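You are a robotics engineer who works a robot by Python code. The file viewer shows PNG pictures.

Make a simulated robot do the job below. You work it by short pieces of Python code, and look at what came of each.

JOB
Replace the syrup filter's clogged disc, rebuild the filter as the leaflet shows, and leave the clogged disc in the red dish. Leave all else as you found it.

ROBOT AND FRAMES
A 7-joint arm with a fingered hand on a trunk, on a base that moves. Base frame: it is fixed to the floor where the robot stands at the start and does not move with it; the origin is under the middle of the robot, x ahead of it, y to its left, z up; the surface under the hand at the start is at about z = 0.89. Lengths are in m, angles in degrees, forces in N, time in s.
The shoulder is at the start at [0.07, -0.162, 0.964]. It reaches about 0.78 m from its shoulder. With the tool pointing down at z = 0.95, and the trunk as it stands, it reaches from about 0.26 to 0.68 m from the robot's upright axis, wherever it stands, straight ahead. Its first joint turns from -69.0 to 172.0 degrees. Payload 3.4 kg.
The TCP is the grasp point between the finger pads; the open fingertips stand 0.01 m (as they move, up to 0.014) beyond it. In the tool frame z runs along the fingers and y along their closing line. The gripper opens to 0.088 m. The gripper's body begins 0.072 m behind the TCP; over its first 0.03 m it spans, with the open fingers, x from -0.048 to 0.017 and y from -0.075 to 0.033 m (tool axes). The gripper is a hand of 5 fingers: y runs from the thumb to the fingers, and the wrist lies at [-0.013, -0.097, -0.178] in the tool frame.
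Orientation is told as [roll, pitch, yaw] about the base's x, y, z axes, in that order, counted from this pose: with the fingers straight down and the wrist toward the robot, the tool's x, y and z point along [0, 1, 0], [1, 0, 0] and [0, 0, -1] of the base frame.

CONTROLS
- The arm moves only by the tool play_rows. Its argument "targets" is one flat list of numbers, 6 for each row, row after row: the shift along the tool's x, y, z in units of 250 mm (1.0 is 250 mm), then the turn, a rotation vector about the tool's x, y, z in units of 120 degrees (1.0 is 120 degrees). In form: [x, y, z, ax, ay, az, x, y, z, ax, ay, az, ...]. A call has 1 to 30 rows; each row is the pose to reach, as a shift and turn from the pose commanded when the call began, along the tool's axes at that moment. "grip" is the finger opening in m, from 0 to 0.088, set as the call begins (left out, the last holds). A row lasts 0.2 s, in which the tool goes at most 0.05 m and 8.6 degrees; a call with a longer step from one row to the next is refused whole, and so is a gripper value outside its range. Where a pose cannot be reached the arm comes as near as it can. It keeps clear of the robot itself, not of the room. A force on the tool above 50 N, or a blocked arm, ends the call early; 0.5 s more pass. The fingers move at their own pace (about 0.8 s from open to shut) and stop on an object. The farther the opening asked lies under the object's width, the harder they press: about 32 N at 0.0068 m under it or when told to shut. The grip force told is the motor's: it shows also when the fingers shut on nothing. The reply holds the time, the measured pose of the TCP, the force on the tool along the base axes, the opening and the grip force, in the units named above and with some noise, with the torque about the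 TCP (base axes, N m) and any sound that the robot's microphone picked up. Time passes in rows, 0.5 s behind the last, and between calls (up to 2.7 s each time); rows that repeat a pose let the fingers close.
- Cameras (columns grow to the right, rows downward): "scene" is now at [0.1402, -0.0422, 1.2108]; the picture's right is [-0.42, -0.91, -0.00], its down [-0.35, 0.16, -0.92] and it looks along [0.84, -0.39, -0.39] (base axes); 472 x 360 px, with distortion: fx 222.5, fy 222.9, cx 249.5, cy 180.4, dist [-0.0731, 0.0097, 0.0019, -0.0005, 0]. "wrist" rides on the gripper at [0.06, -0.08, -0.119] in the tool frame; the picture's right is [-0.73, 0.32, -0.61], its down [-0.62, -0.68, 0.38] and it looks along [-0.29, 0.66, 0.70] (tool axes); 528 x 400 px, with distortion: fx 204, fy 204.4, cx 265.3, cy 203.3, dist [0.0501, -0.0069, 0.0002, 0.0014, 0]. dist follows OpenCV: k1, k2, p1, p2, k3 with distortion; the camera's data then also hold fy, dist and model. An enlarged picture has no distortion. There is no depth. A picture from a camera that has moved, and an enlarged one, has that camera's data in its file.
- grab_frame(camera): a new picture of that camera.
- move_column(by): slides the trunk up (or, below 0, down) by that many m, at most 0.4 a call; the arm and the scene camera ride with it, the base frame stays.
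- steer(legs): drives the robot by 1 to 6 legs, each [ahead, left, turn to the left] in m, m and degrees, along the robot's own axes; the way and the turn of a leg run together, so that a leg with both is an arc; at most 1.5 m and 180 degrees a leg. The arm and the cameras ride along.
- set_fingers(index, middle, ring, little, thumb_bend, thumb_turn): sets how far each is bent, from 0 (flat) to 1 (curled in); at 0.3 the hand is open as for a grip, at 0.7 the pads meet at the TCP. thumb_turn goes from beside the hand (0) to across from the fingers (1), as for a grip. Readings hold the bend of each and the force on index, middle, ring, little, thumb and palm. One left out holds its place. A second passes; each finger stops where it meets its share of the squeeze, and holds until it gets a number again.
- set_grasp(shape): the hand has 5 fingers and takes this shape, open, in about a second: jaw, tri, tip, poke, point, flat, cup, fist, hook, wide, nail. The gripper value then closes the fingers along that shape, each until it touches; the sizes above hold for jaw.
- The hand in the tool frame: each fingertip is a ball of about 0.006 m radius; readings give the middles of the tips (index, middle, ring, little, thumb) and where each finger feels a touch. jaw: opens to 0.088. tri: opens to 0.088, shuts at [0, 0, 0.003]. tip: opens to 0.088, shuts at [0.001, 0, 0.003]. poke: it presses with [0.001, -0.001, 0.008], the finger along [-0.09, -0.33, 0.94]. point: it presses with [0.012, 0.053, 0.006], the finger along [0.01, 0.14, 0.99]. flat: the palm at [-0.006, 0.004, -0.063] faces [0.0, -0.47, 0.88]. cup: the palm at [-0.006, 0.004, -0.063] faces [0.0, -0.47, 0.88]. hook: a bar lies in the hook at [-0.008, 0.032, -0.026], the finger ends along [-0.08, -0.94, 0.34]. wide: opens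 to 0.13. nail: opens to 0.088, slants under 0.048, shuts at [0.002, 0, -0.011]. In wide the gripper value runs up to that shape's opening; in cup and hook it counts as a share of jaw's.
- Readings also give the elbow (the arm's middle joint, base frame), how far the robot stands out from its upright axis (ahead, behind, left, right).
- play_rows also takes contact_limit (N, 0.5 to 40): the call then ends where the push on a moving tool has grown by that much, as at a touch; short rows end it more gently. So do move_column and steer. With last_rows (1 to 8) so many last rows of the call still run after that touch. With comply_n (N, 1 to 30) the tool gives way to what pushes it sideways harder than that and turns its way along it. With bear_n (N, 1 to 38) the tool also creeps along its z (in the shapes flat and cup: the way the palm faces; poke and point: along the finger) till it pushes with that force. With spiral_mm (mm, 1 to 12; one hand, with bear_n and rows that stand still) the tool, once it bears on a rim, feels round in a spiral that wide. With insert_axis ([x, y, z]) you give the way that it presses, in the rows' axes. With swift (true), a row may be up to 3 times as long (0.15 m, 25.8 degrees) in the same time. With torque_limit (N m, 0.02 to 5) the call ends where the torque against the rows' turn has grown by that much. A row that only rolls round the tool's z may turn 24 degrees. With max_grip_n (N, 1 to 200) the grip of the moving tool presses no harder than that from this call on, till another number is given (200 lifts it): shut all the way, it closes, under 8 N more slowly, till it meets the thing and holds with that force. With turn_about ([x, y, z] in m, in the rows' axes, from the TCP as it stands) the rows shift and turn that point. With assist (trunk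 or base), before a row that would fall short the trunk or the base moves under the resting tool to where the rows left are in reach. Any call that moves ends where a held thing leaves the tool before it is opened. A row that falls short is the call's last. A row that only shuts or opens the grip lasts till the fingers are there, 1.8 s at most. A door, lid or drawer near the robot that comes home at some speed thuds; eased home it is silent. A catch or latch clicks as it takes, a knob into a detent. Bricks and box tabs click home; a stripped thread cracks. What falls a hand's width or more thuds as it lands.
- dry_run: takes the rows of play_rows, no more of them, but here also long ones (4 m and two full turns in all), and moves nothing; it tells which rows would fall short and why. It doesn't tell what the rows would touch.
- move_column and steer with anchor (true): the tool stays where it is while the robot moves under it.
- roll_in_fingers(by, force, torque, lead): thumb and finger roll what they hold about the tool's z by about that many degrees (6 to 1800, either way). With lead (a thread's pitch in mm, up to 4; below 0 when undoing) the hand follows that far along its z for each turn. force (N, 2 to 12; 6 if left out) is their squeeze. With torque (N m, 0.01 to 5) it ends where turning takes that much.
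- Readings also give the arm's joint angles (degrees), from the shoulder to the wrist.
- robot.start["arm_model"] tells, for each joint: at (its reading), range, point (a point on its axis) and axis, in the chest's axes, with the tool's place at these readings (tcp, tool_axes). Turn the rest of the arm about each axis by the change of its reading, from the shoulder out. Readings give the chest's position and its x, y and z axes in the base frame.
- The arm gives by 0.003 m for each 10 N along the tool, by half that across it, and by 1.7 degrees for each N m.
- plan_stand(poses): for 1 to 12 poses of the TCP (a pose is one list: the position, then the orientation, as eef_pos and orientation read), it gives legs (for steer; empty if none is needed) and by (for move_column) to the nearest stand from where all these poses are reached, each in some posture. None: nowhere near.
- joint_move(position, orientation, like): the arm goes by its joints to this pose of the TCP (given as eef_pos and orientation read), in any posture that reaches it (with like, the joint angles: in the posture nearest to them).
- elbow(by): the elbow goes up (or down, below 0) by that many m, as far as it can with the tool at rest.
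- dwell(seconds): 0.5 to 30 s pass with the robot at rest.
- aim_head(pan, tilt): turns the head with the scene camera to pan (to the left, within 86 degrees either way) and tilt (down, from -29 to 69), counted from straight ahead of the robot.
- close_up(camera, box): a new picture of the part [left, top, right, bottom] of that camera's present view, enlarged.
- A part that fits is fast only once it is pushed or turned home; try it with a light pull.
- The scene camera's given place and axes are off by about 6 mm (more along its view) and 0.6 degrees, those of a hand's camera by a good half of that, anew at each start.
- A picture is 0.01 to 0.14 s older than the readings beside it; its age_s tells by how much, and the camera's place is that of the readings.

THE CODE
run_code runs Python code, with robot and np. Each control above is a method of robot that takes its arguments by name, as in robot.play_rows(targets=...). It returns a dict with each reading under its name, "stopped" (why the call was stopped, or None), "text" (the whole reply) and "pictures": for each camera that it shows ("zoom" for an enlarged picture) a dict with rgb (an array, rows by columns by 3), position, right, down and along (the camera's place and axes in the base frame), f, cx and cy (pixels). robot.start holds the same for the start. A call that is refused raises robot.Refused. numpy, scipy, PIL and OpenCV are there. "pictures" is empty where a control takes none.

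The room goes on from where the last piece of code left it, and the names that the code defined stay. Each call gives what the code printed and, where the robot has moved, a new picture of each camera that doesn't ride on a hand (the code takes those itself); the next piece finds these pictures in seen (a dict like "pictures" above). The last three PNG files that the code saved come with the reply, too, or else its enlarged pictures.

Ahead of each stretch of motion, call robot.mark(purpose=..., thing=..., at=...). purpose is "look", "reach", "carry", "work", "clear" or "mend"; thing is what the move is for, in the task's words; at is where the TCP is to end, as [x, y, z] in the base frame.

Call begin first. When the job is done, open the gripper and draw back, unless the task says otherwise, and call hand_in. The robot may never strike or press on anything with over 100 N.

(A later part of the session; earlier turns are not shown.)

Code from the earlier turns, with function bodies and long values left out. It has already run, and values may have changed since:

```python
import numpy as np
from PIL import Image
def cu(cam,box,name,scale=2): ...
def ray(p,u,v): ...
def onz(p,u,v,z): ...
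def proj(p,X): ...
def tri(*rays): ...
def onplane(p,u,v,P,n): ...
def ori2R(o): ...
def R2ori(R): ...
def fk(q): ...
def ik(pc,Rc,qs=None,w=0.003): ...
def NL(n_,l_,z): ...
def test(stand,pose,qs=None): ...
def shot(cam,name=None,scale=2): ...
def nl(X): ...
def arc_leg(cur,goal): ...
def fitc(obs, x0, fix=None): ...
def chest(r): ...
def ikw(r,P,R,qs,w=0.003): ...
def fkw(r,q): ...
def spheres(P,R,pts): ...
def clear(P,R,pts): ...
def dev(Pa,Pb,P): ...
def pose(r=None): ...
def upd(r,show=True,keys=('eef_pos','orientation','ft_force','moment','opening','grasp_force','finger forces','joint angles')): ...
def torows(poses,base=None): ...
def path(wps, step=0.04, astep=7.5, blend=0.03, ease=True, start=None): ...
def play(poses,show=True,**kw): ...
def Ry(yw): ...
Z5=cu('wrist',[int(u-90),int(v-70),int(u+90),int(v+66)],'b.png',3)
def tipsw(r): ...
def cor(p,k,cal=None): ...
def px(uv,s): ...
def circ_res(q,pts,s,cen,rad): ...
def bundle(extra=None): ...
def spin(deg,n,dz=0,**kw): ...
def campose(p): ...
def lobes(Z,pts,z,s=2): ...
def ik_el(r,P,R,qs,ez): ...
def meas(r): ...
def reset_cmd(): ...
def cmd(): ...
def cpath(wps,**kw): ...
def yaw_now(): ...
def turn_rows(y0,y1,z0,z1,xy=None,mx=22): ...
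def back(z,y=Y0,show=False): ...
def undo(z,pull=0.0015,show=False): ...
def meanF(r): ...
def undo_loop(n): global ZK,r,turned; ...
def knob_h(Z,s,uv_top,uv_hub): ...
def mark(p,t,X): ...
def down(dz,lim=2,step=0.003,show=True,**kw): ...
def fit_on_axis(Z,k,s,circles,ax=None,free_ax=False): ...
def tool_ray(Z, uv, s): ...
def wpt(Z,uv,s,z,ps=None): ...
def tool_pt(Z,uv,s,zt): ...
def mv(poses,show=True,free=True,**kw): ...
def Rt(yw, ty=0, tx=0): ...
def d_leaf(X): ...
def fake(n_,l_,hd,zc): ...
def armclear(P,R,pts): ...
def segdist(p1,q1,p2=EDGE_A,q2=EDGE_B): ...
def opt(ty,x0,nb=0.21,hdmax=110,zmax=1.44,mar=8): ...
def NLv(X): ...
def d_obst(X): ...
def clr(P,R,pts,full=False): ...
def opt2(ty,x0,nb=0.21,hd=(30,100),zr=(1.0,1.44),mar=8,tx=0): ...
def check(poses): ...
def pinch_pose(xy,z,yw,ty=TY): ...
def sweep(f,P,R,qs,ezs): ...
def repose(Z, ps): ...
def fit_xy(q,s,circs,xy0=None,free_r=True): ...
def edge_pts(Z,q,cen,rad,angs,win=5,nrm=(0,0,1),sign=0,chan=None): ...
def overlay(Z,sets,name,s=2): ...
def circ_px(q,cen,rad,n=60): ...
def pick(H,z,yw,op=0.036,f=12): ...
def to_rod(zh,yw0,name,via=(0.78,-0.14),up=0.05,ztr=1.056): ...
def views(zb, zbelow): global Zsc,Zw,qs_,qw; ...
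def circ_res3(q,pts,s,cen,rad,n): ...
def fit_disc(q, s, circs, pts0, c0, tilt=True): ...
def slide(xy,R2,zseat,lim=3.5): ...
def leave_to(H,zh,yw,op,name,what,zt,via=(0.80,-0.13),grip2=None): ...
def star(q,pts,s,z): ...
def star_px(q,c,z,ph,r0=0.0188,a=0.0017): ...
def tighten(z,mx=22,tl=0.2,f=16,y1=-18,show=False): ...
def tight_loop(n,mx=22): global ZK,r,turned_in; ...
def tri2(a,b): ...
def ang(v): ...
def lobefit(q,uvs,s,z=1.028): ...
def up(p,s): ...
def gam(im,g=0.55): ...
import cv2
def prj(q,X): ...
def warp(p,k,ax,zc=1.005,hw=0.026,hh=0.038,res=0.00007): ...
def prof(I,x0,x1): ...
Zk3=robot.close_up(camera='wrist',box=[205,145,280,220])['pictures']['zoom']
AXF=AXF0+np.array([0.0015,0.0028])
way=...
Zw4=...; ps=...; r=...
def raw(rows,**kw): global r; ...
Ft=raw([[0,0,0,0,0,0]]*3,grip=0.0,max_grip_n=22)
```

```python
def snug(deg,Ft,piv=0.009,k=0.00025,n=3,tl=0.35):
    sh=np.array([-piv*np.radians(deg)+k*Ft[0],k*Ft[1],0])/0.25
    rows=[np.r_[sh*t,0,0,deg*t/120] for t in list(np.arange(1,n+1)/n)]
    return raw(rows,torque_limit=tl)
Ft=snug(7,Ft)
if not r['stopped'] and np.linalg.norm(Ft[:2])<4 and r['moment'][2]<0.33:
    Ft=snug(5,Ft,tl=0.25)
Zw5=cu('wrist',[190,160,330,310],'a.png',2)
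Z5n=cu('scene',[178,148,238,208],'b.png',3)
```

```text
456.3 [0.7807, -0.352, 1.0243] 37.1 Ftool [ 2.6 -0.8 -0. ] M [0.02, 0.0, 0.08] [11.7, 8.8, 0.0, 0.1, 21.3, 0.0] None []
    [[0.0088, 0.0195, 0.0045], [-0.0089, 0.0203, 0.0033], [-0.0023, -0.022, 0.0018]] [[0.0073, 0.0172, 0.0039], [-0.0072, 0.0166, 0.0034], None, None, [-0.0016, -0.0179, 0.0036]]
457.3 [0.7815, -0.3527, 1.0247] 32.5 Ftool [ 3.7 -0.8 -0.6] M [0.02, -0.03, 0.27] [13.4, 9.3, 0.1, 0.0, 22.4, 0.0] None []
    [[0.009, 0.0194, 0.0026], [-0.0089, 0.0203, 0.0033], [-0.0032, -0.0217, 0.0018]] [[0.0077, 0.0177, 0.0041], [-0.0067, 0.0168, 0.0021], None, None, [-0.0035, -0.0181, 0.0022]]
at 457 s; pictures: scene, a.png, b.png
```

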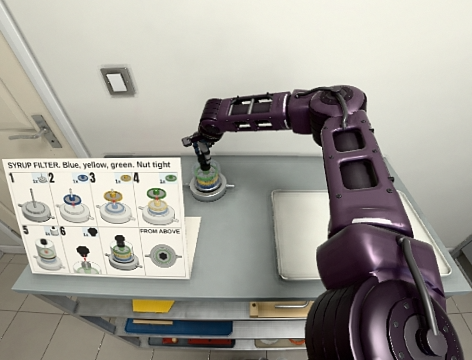

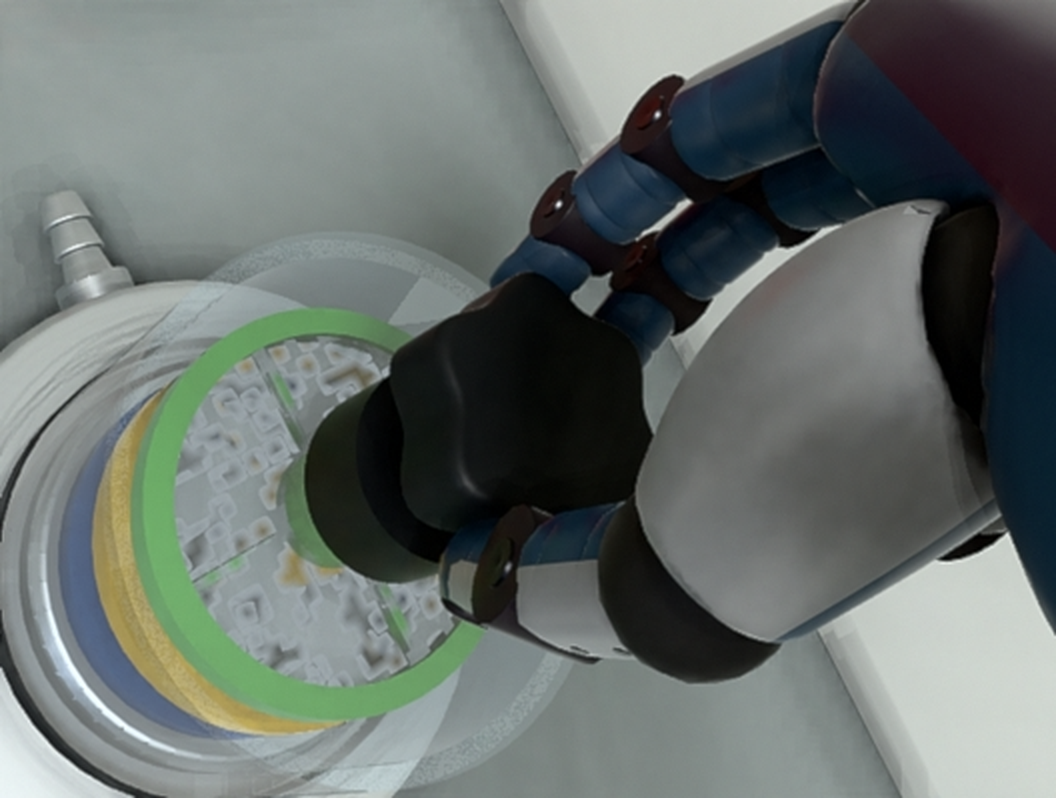

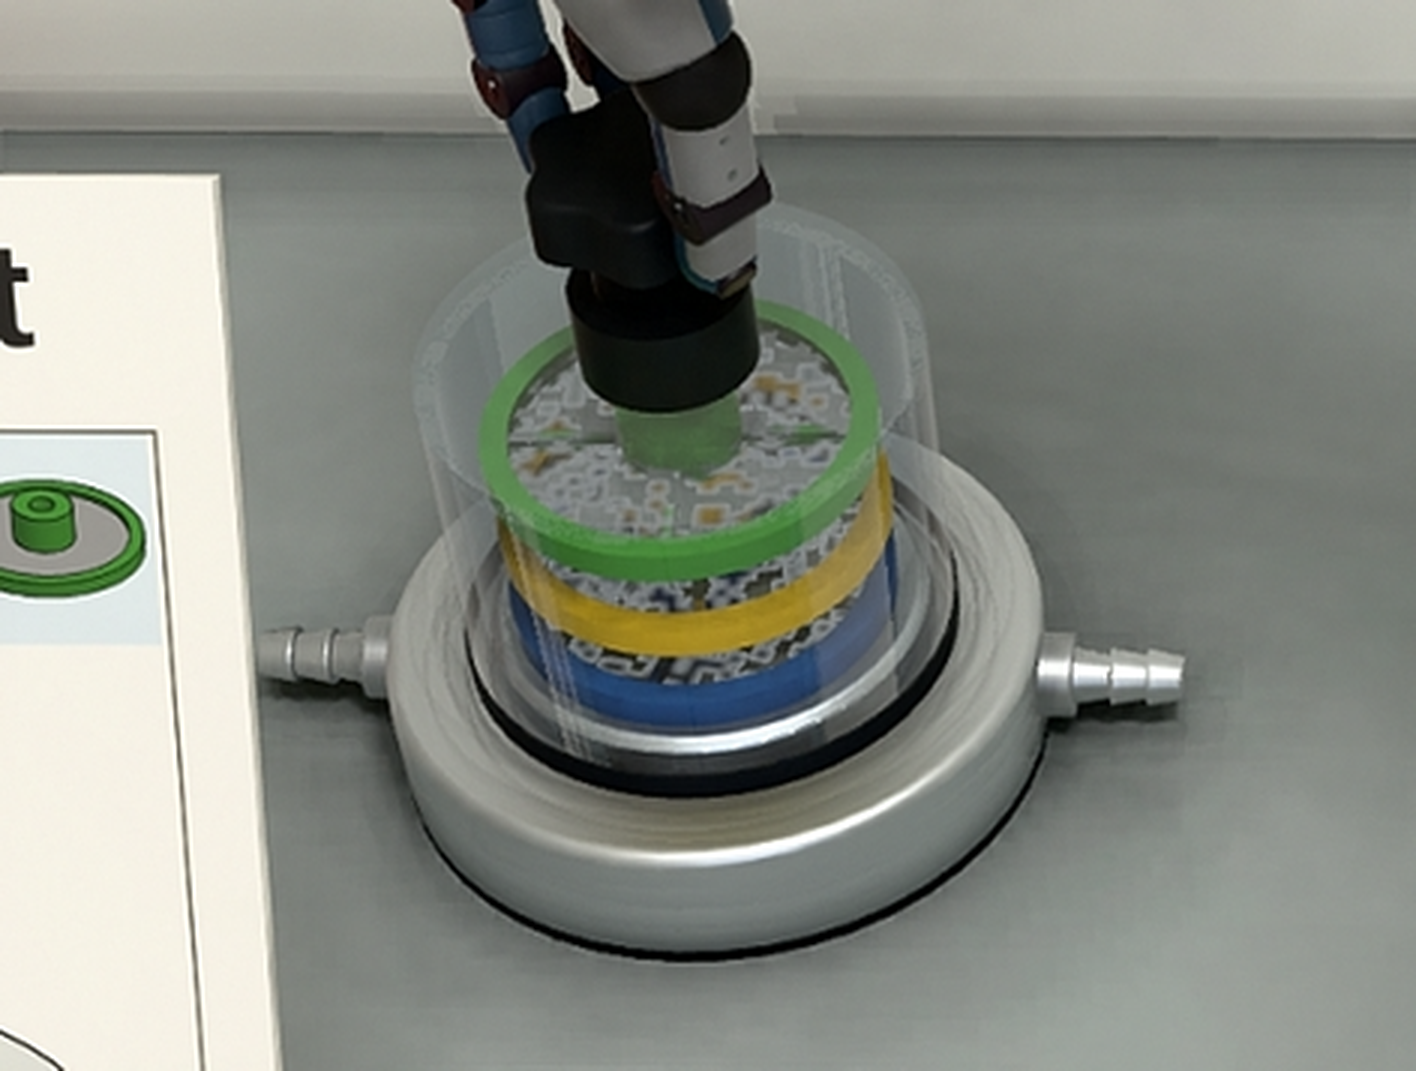

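```python
Ft=snug(4.5,Ft,piv=-0.003,k=0.00025,tl=0.25)
Zw6=cu('wrist',[230,195,290,265],'a.png',2)
Z6n=cu('scene',[178,148,238,208],'b.png',3)
```

```text
458.3 [0.7815, -0.3527, 1.0246] 28.0 Ftool [ 1.3 -0.6 -0.9] M [0.01, -0.07, 0.39] [14.5, 9.6, 0.0, 0.0, 22.6, 0.1] None []
    [[0.009, 0.0194, 0.0026], [-0.0089, 0.0203, 0.0033], [-0.0042, -0.022, 0.0018]] [[0.0074, 0.0165, 0.0039], [-0.0072, 0.0183, 0.0032], None, None, [-0.0027, -0.0179, 0.0014]]
at 458 s; pictures: scene, a.png, b.png
```

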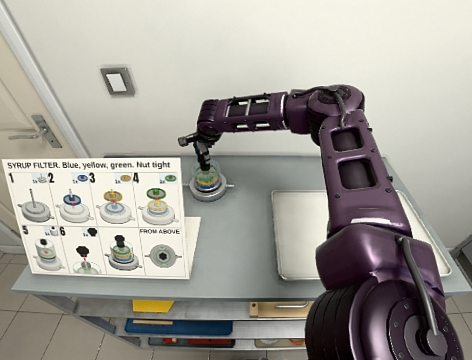

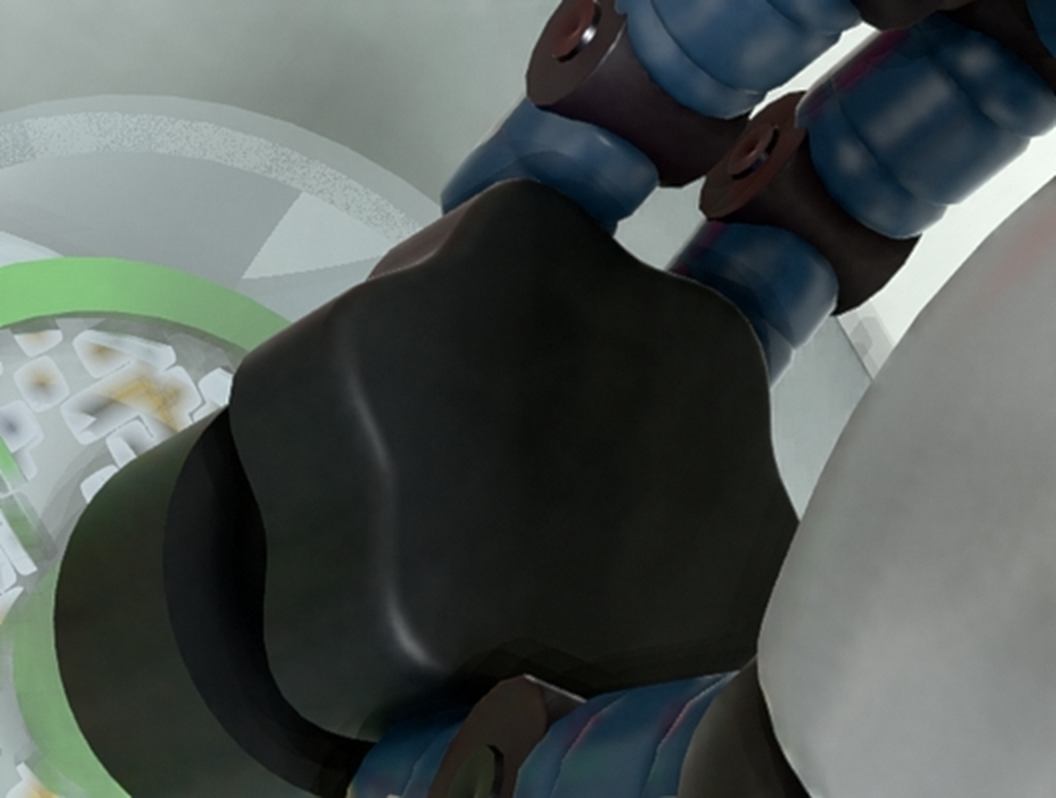

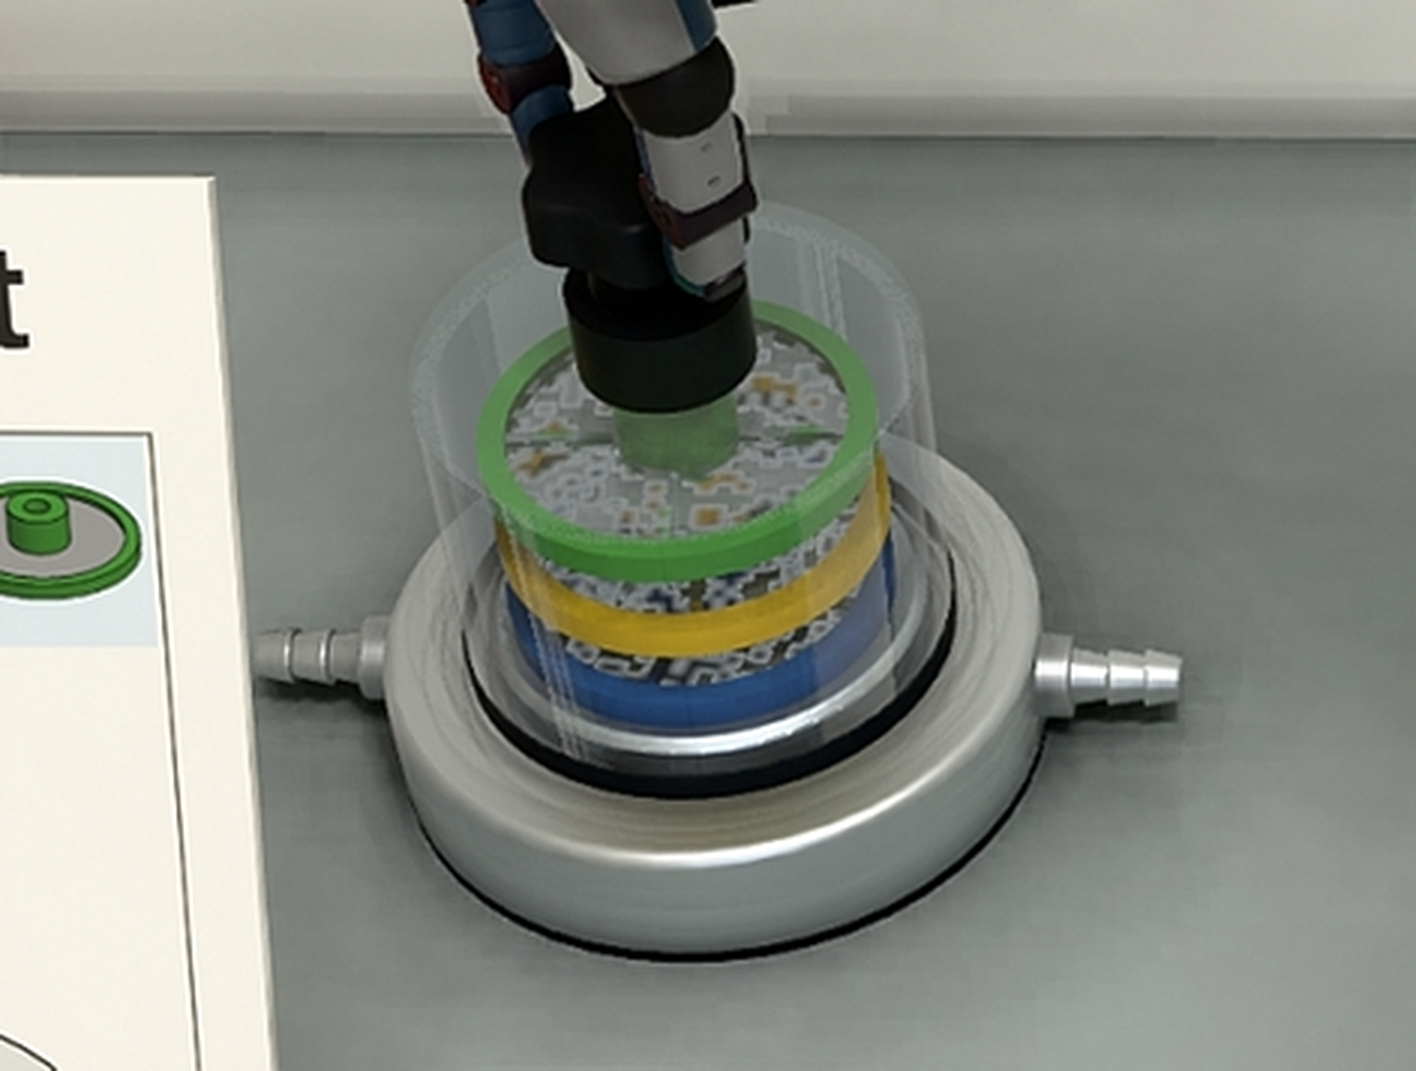

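```python
def lobeang(p_,k,uvs,s):
    q=cor(p_,k);return [round((ang(onz(q,*px(uv,s),1.028)[:2]-AXF)+30)%60-30,1) for uv in uvs]
lobefit(cor(Zw6,'w'),[(520,180),(745,315),(400,645),(345,325)],2)
print(lobeang(Zw6,'w',[(520,180),(745,315),(400,645),(345,325)],2))
def top(p_,k,res=0.0001,hw=0.026):
    q=cor(p_,k);u=np.arange(-hw,hw,res);U,V=np.meshgrid(u,u)
    X=np.r_[AXF,1.028]+(-U[...,None])*(NL(0,1,0)-NL(0,0,0))+(-V[...,None])*(NL(1,0,0)-NL(0,0,0))
    m=prj(q,X).astype(np.float32);return cv2.remap(p_['rgb'],m[...,0],m[...,1],cv2.INTER_CUBIC)
gam(Image.fromarray(np.hstack([top(Z5,'w'),top(Zk3,'w'),top(Zw6,'w')])),0.45).save('c.png')
```

```text
[-0.0006  0.0011] 0.0202 [np.float64(9.7), np.float64(8.5), np.float64(6.6), np.float64(7.1)]
[np.float64(12.8), np.float64(11.2), np.float64(4.2), np.float64(7.9)]
at 458 s; pictures: c.png
```

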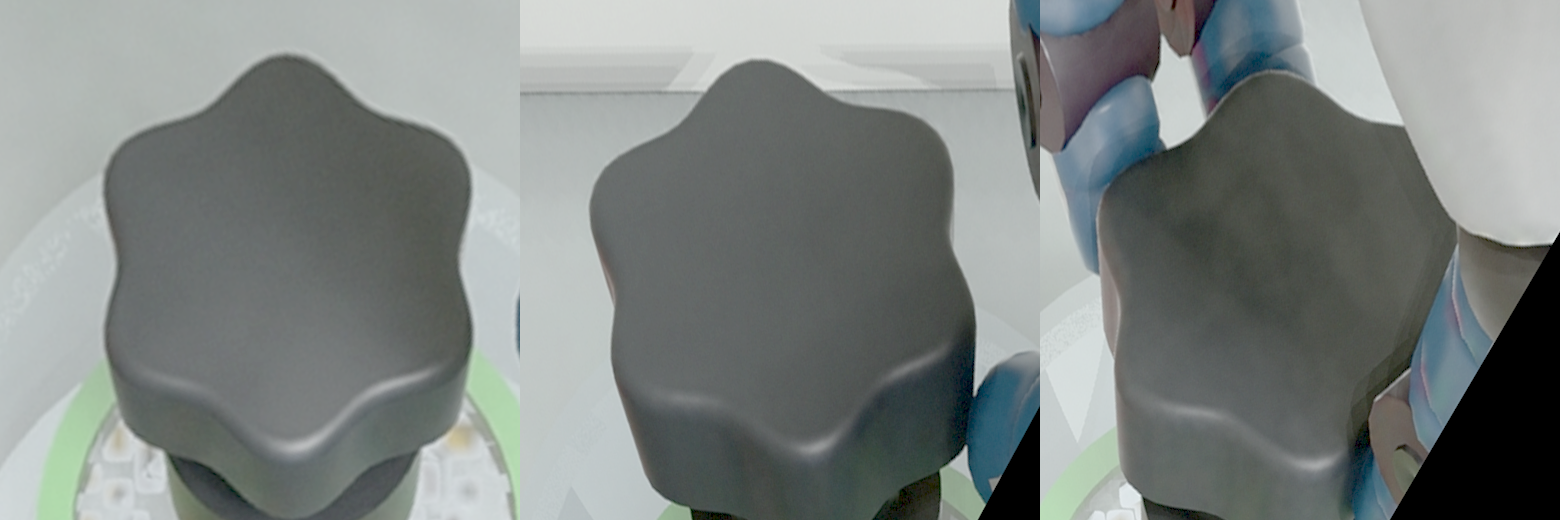

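```python
reset_cmd();P,R=cmd();y=yaw_now()
END=NL(0.77,-0.20,1.13)
ps=[(P,R),(P+np.array([0,0,0.002]),R)]+path([(P+np.array([0,0,0.055]),Ry(y+8)),(END,Ry(60))],step=0.04,blend=0.025,start=(P+np.array([0,0,0.002]),R))
for p_,R_ in ps: print(np.round(nl(p_),4),np.round(R2ori(R_)[2]+23,1))
check(ps)
print(robot.dry_run(targets=torows(ps,cmd()))['text'])
```

```text
[ 0.8556 -0.0185  1.0251] 28.0
[ 0.8556 -0.0185  1.0271] 28.0
[ 0.8556 -0.0185  1.045 ] 30.7
[ 0.8528 -0.0244  1.0756] 35.8
[ 0.8408 -0.05    1.0888] 40.2
[ 0.8262 -0.0809  1.0973] 44.3
[ 0.8116 -0.1118  1.1058] 48.3
[ 0.797  -0.1428  1.1143] 52.4
[ 0.7824 -0.1737  1.1228] 56.5
[ 0.7736 -0.1923  1.1279] 59.0
[ 0.77 -0.2   1.13] 60.0
rows 11 {'up': 0.252, 'fore': 0.068, 'hand': 0.026, 'filt': 0.025, 'wall': 0.112, 'table': 0.258} ik err 0.0 q end [ 27. 107. -26. 107. 110. -51.  -8.]
every row is in reach
fingertips at the last pose, as now bent (base frame): [[0.641, -0.465, 1.127], [0.651, -0.478, 1.127], [0.639, -0.503, 1.185], [0.645, -0.511, 1.19], [0.615, -0.5, 1.128]]
at 458 s; pictures: scene
```

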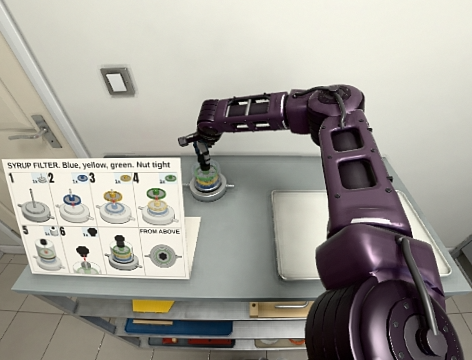

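```python
mark('clear','nut',END)
r=mv([(P,R)]+ps,grip=0.088,show=True)
print([l for l in r['text'].split('\n') if 'sound' in l or 'heard' in l])
Zf=cu('scene',[178,148,238,208],'b.png',3)
Wf=shot('wrist','w.png')
```

```text
t 466.6 stopped: None NL [ 0.769  -0.1983  1.1301]
  eef_pos [0.6304, -0.483, 1.1301] | orientation [-0.4, 0.1, 36.2] | ft_force [1.0, -0.8, 0.2] | moment [0.03, 0.0, 0.01] | opening 0.0802 | grasp_force 0.0 | finger forces [0.0, 0.1, 0.0, 0.0, 0.0, 0.1] | joint angles [125.4, 95.5, -106.5, 108.2, 93.0, -72.0, -0.9]
  >> joints allow a turn about the tool's z of: [30.0, -40.0]
[]
at 469 s; pictures: scene, b.png, w.png
```

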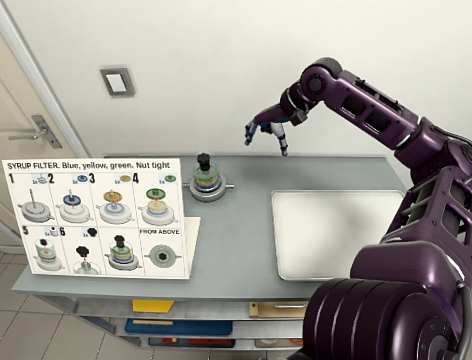

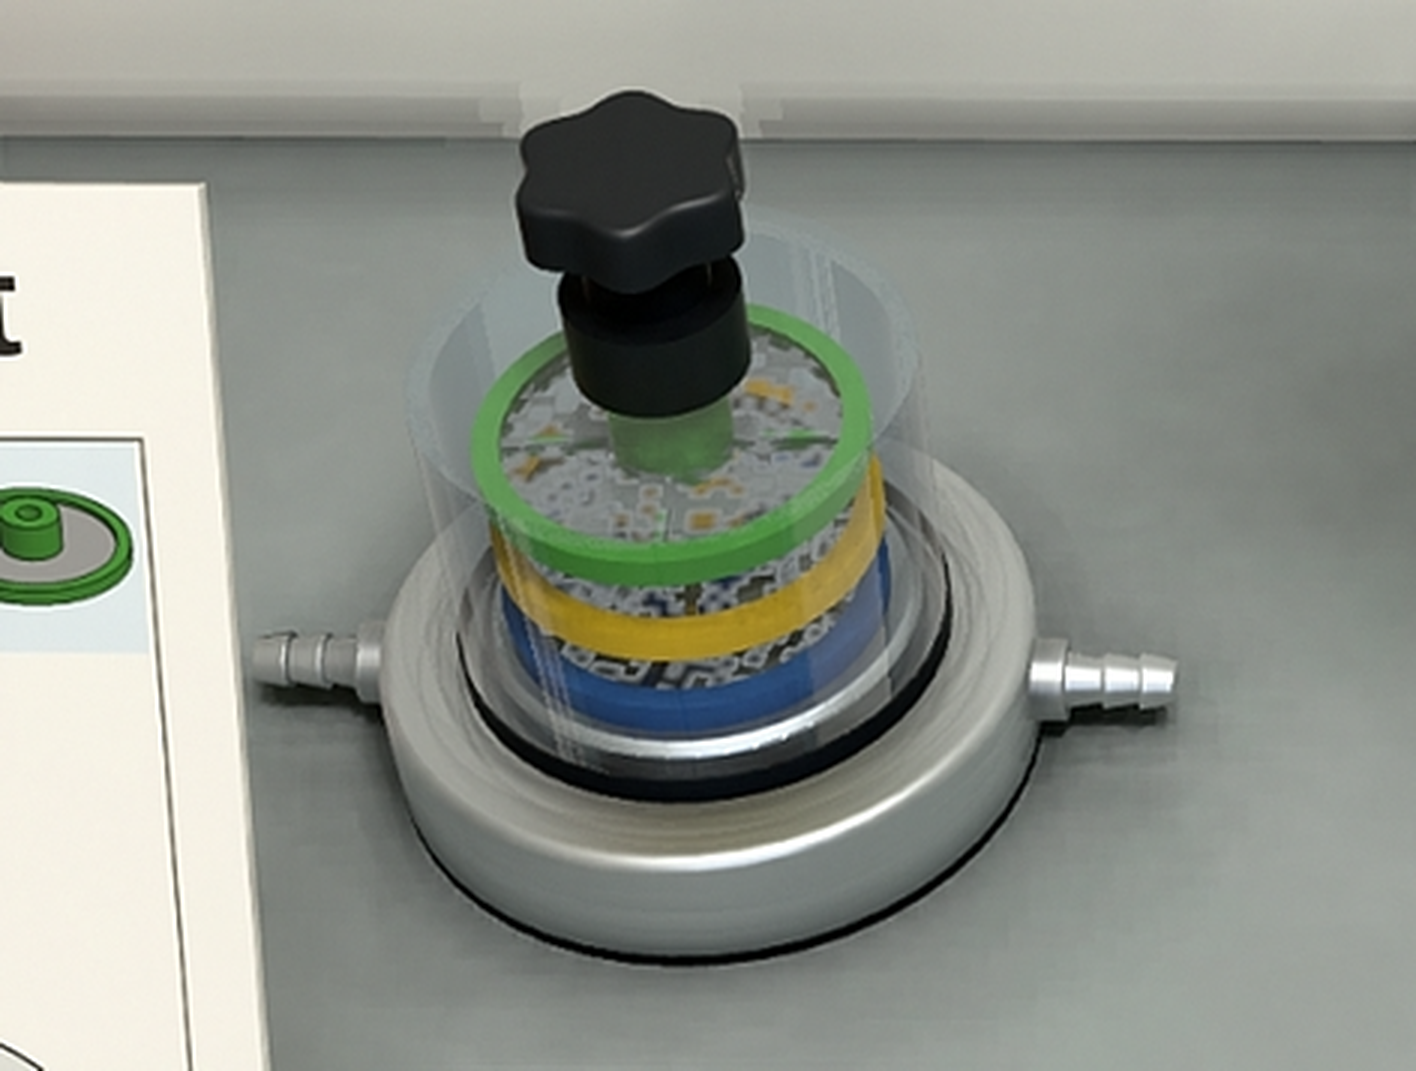

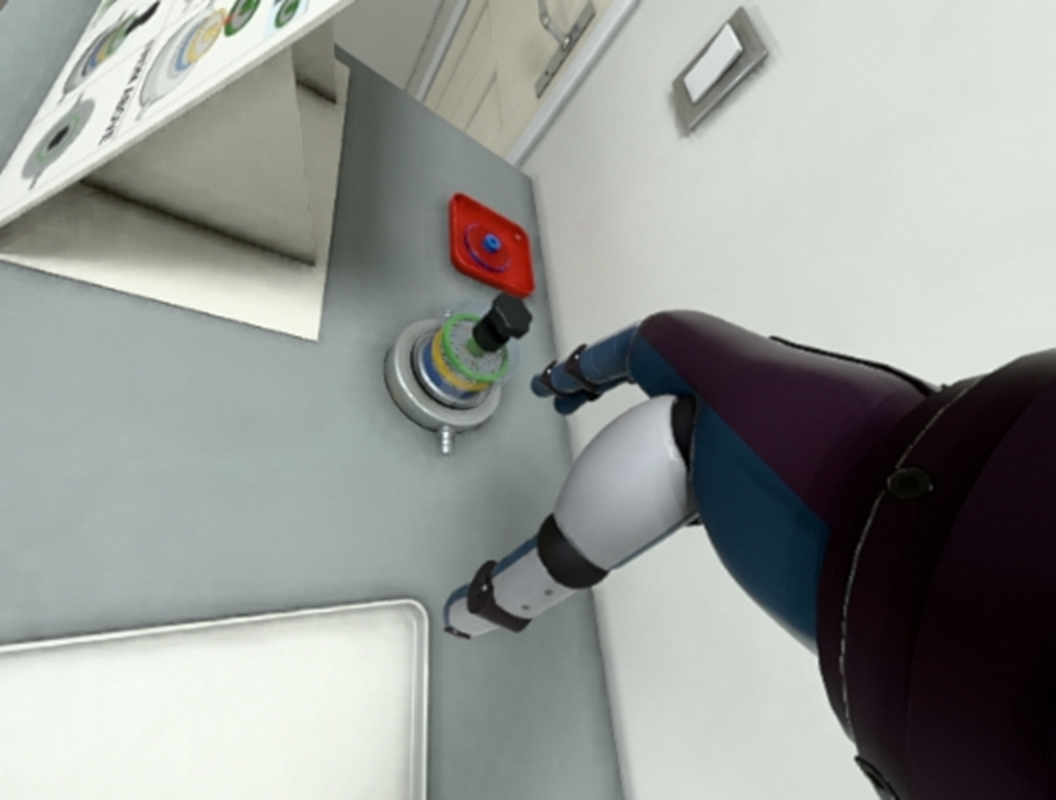

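```python
Ze=cu('wrist',[185,90,275,235],'a.png',2.4)
Zl=cu('scene',[0,152,200,284],'b.png',3)
```

```text
at 473 s; pictures: a.png, b.png
```

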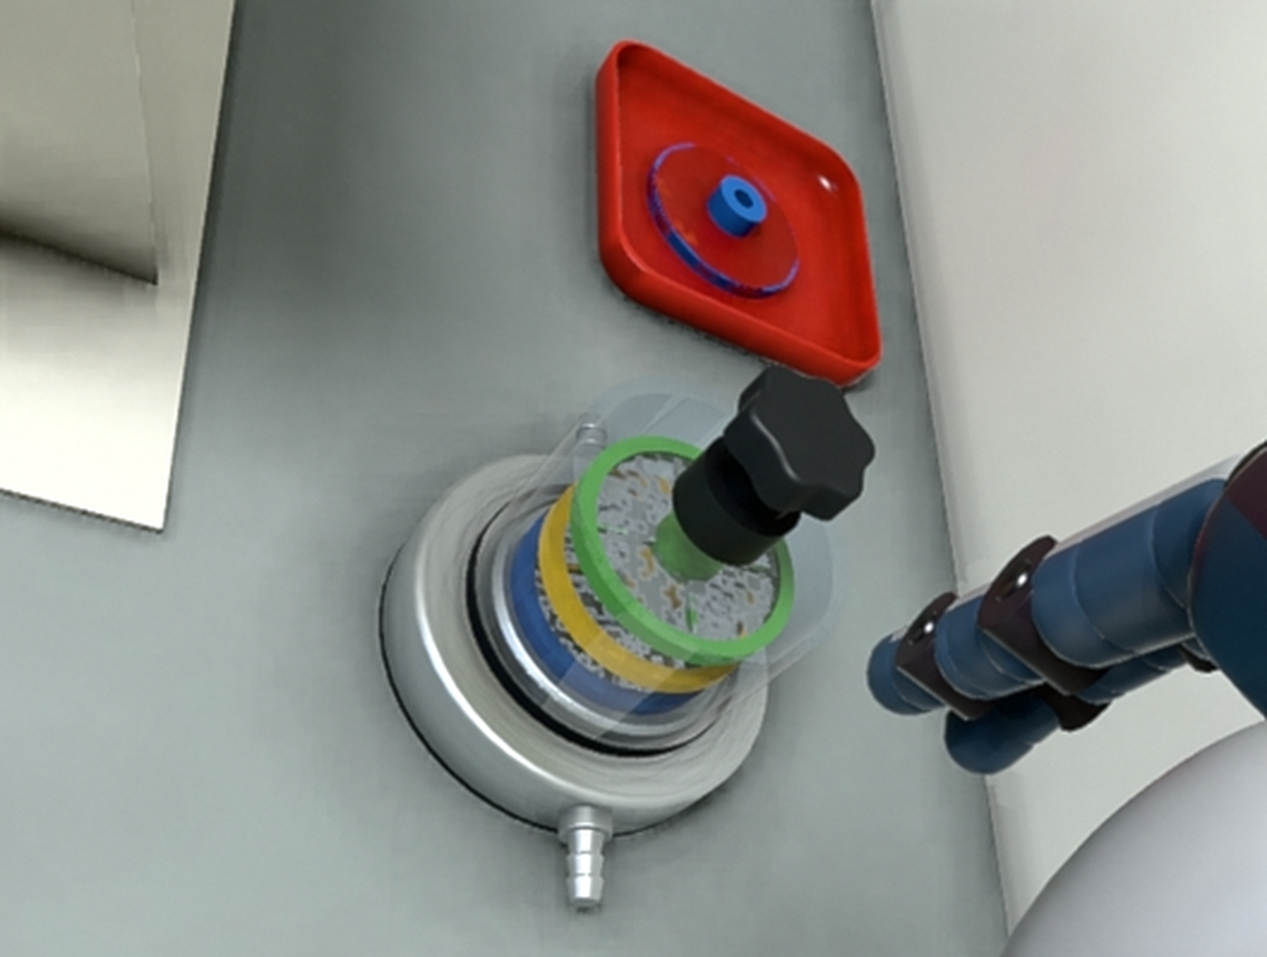

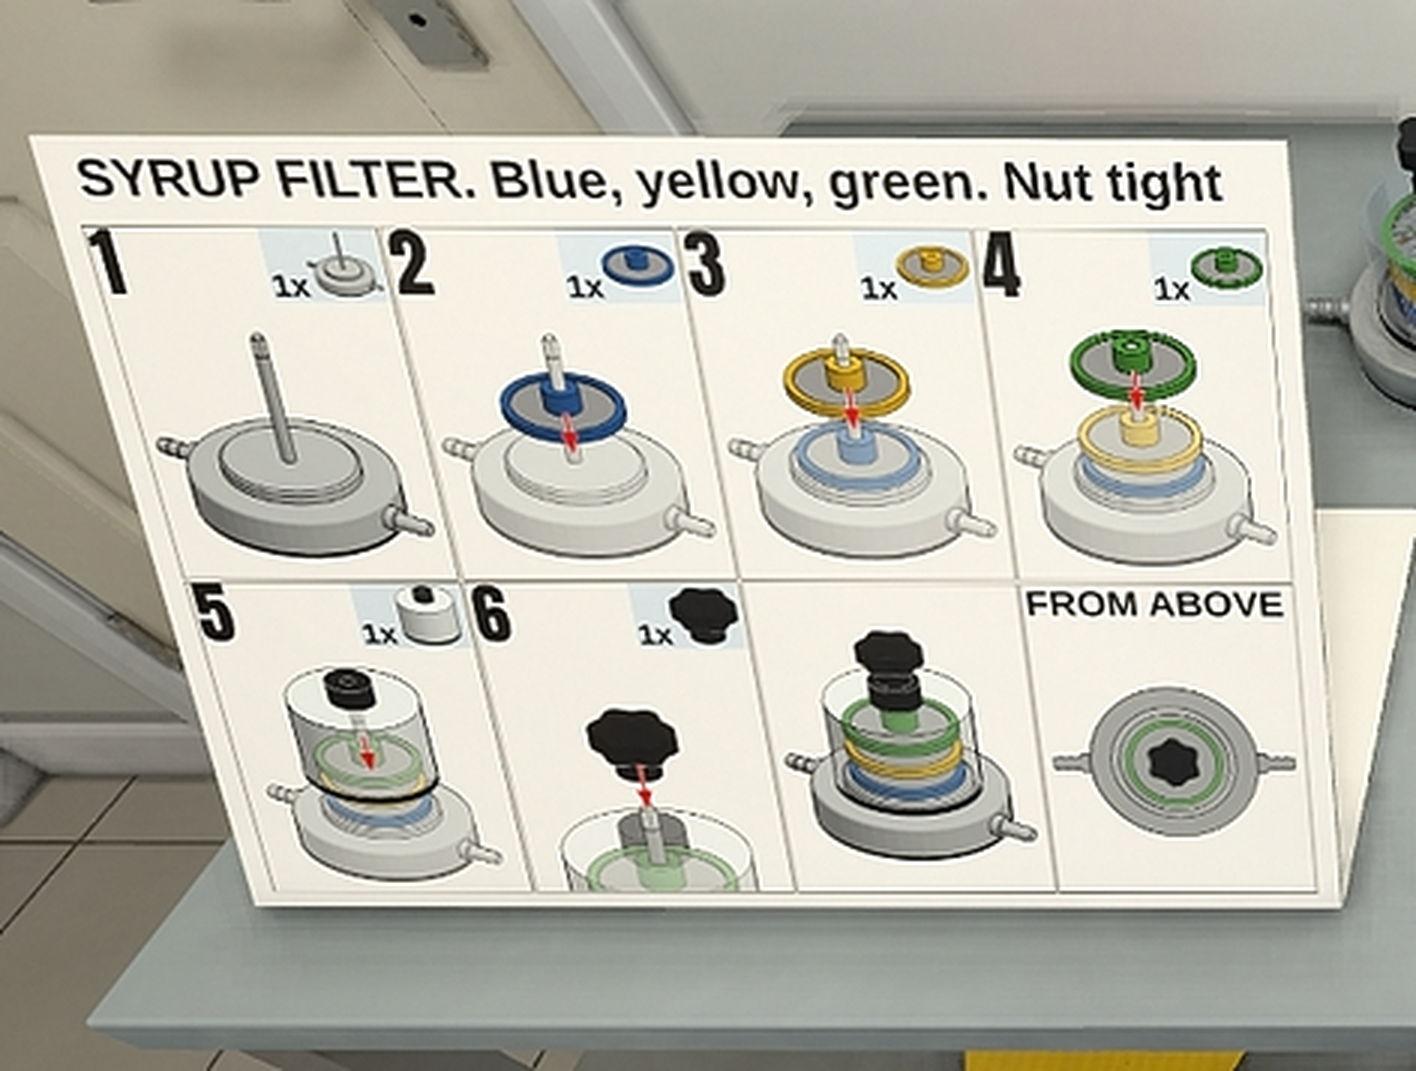

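Request:
hand_in()

```text
Handed in.
```

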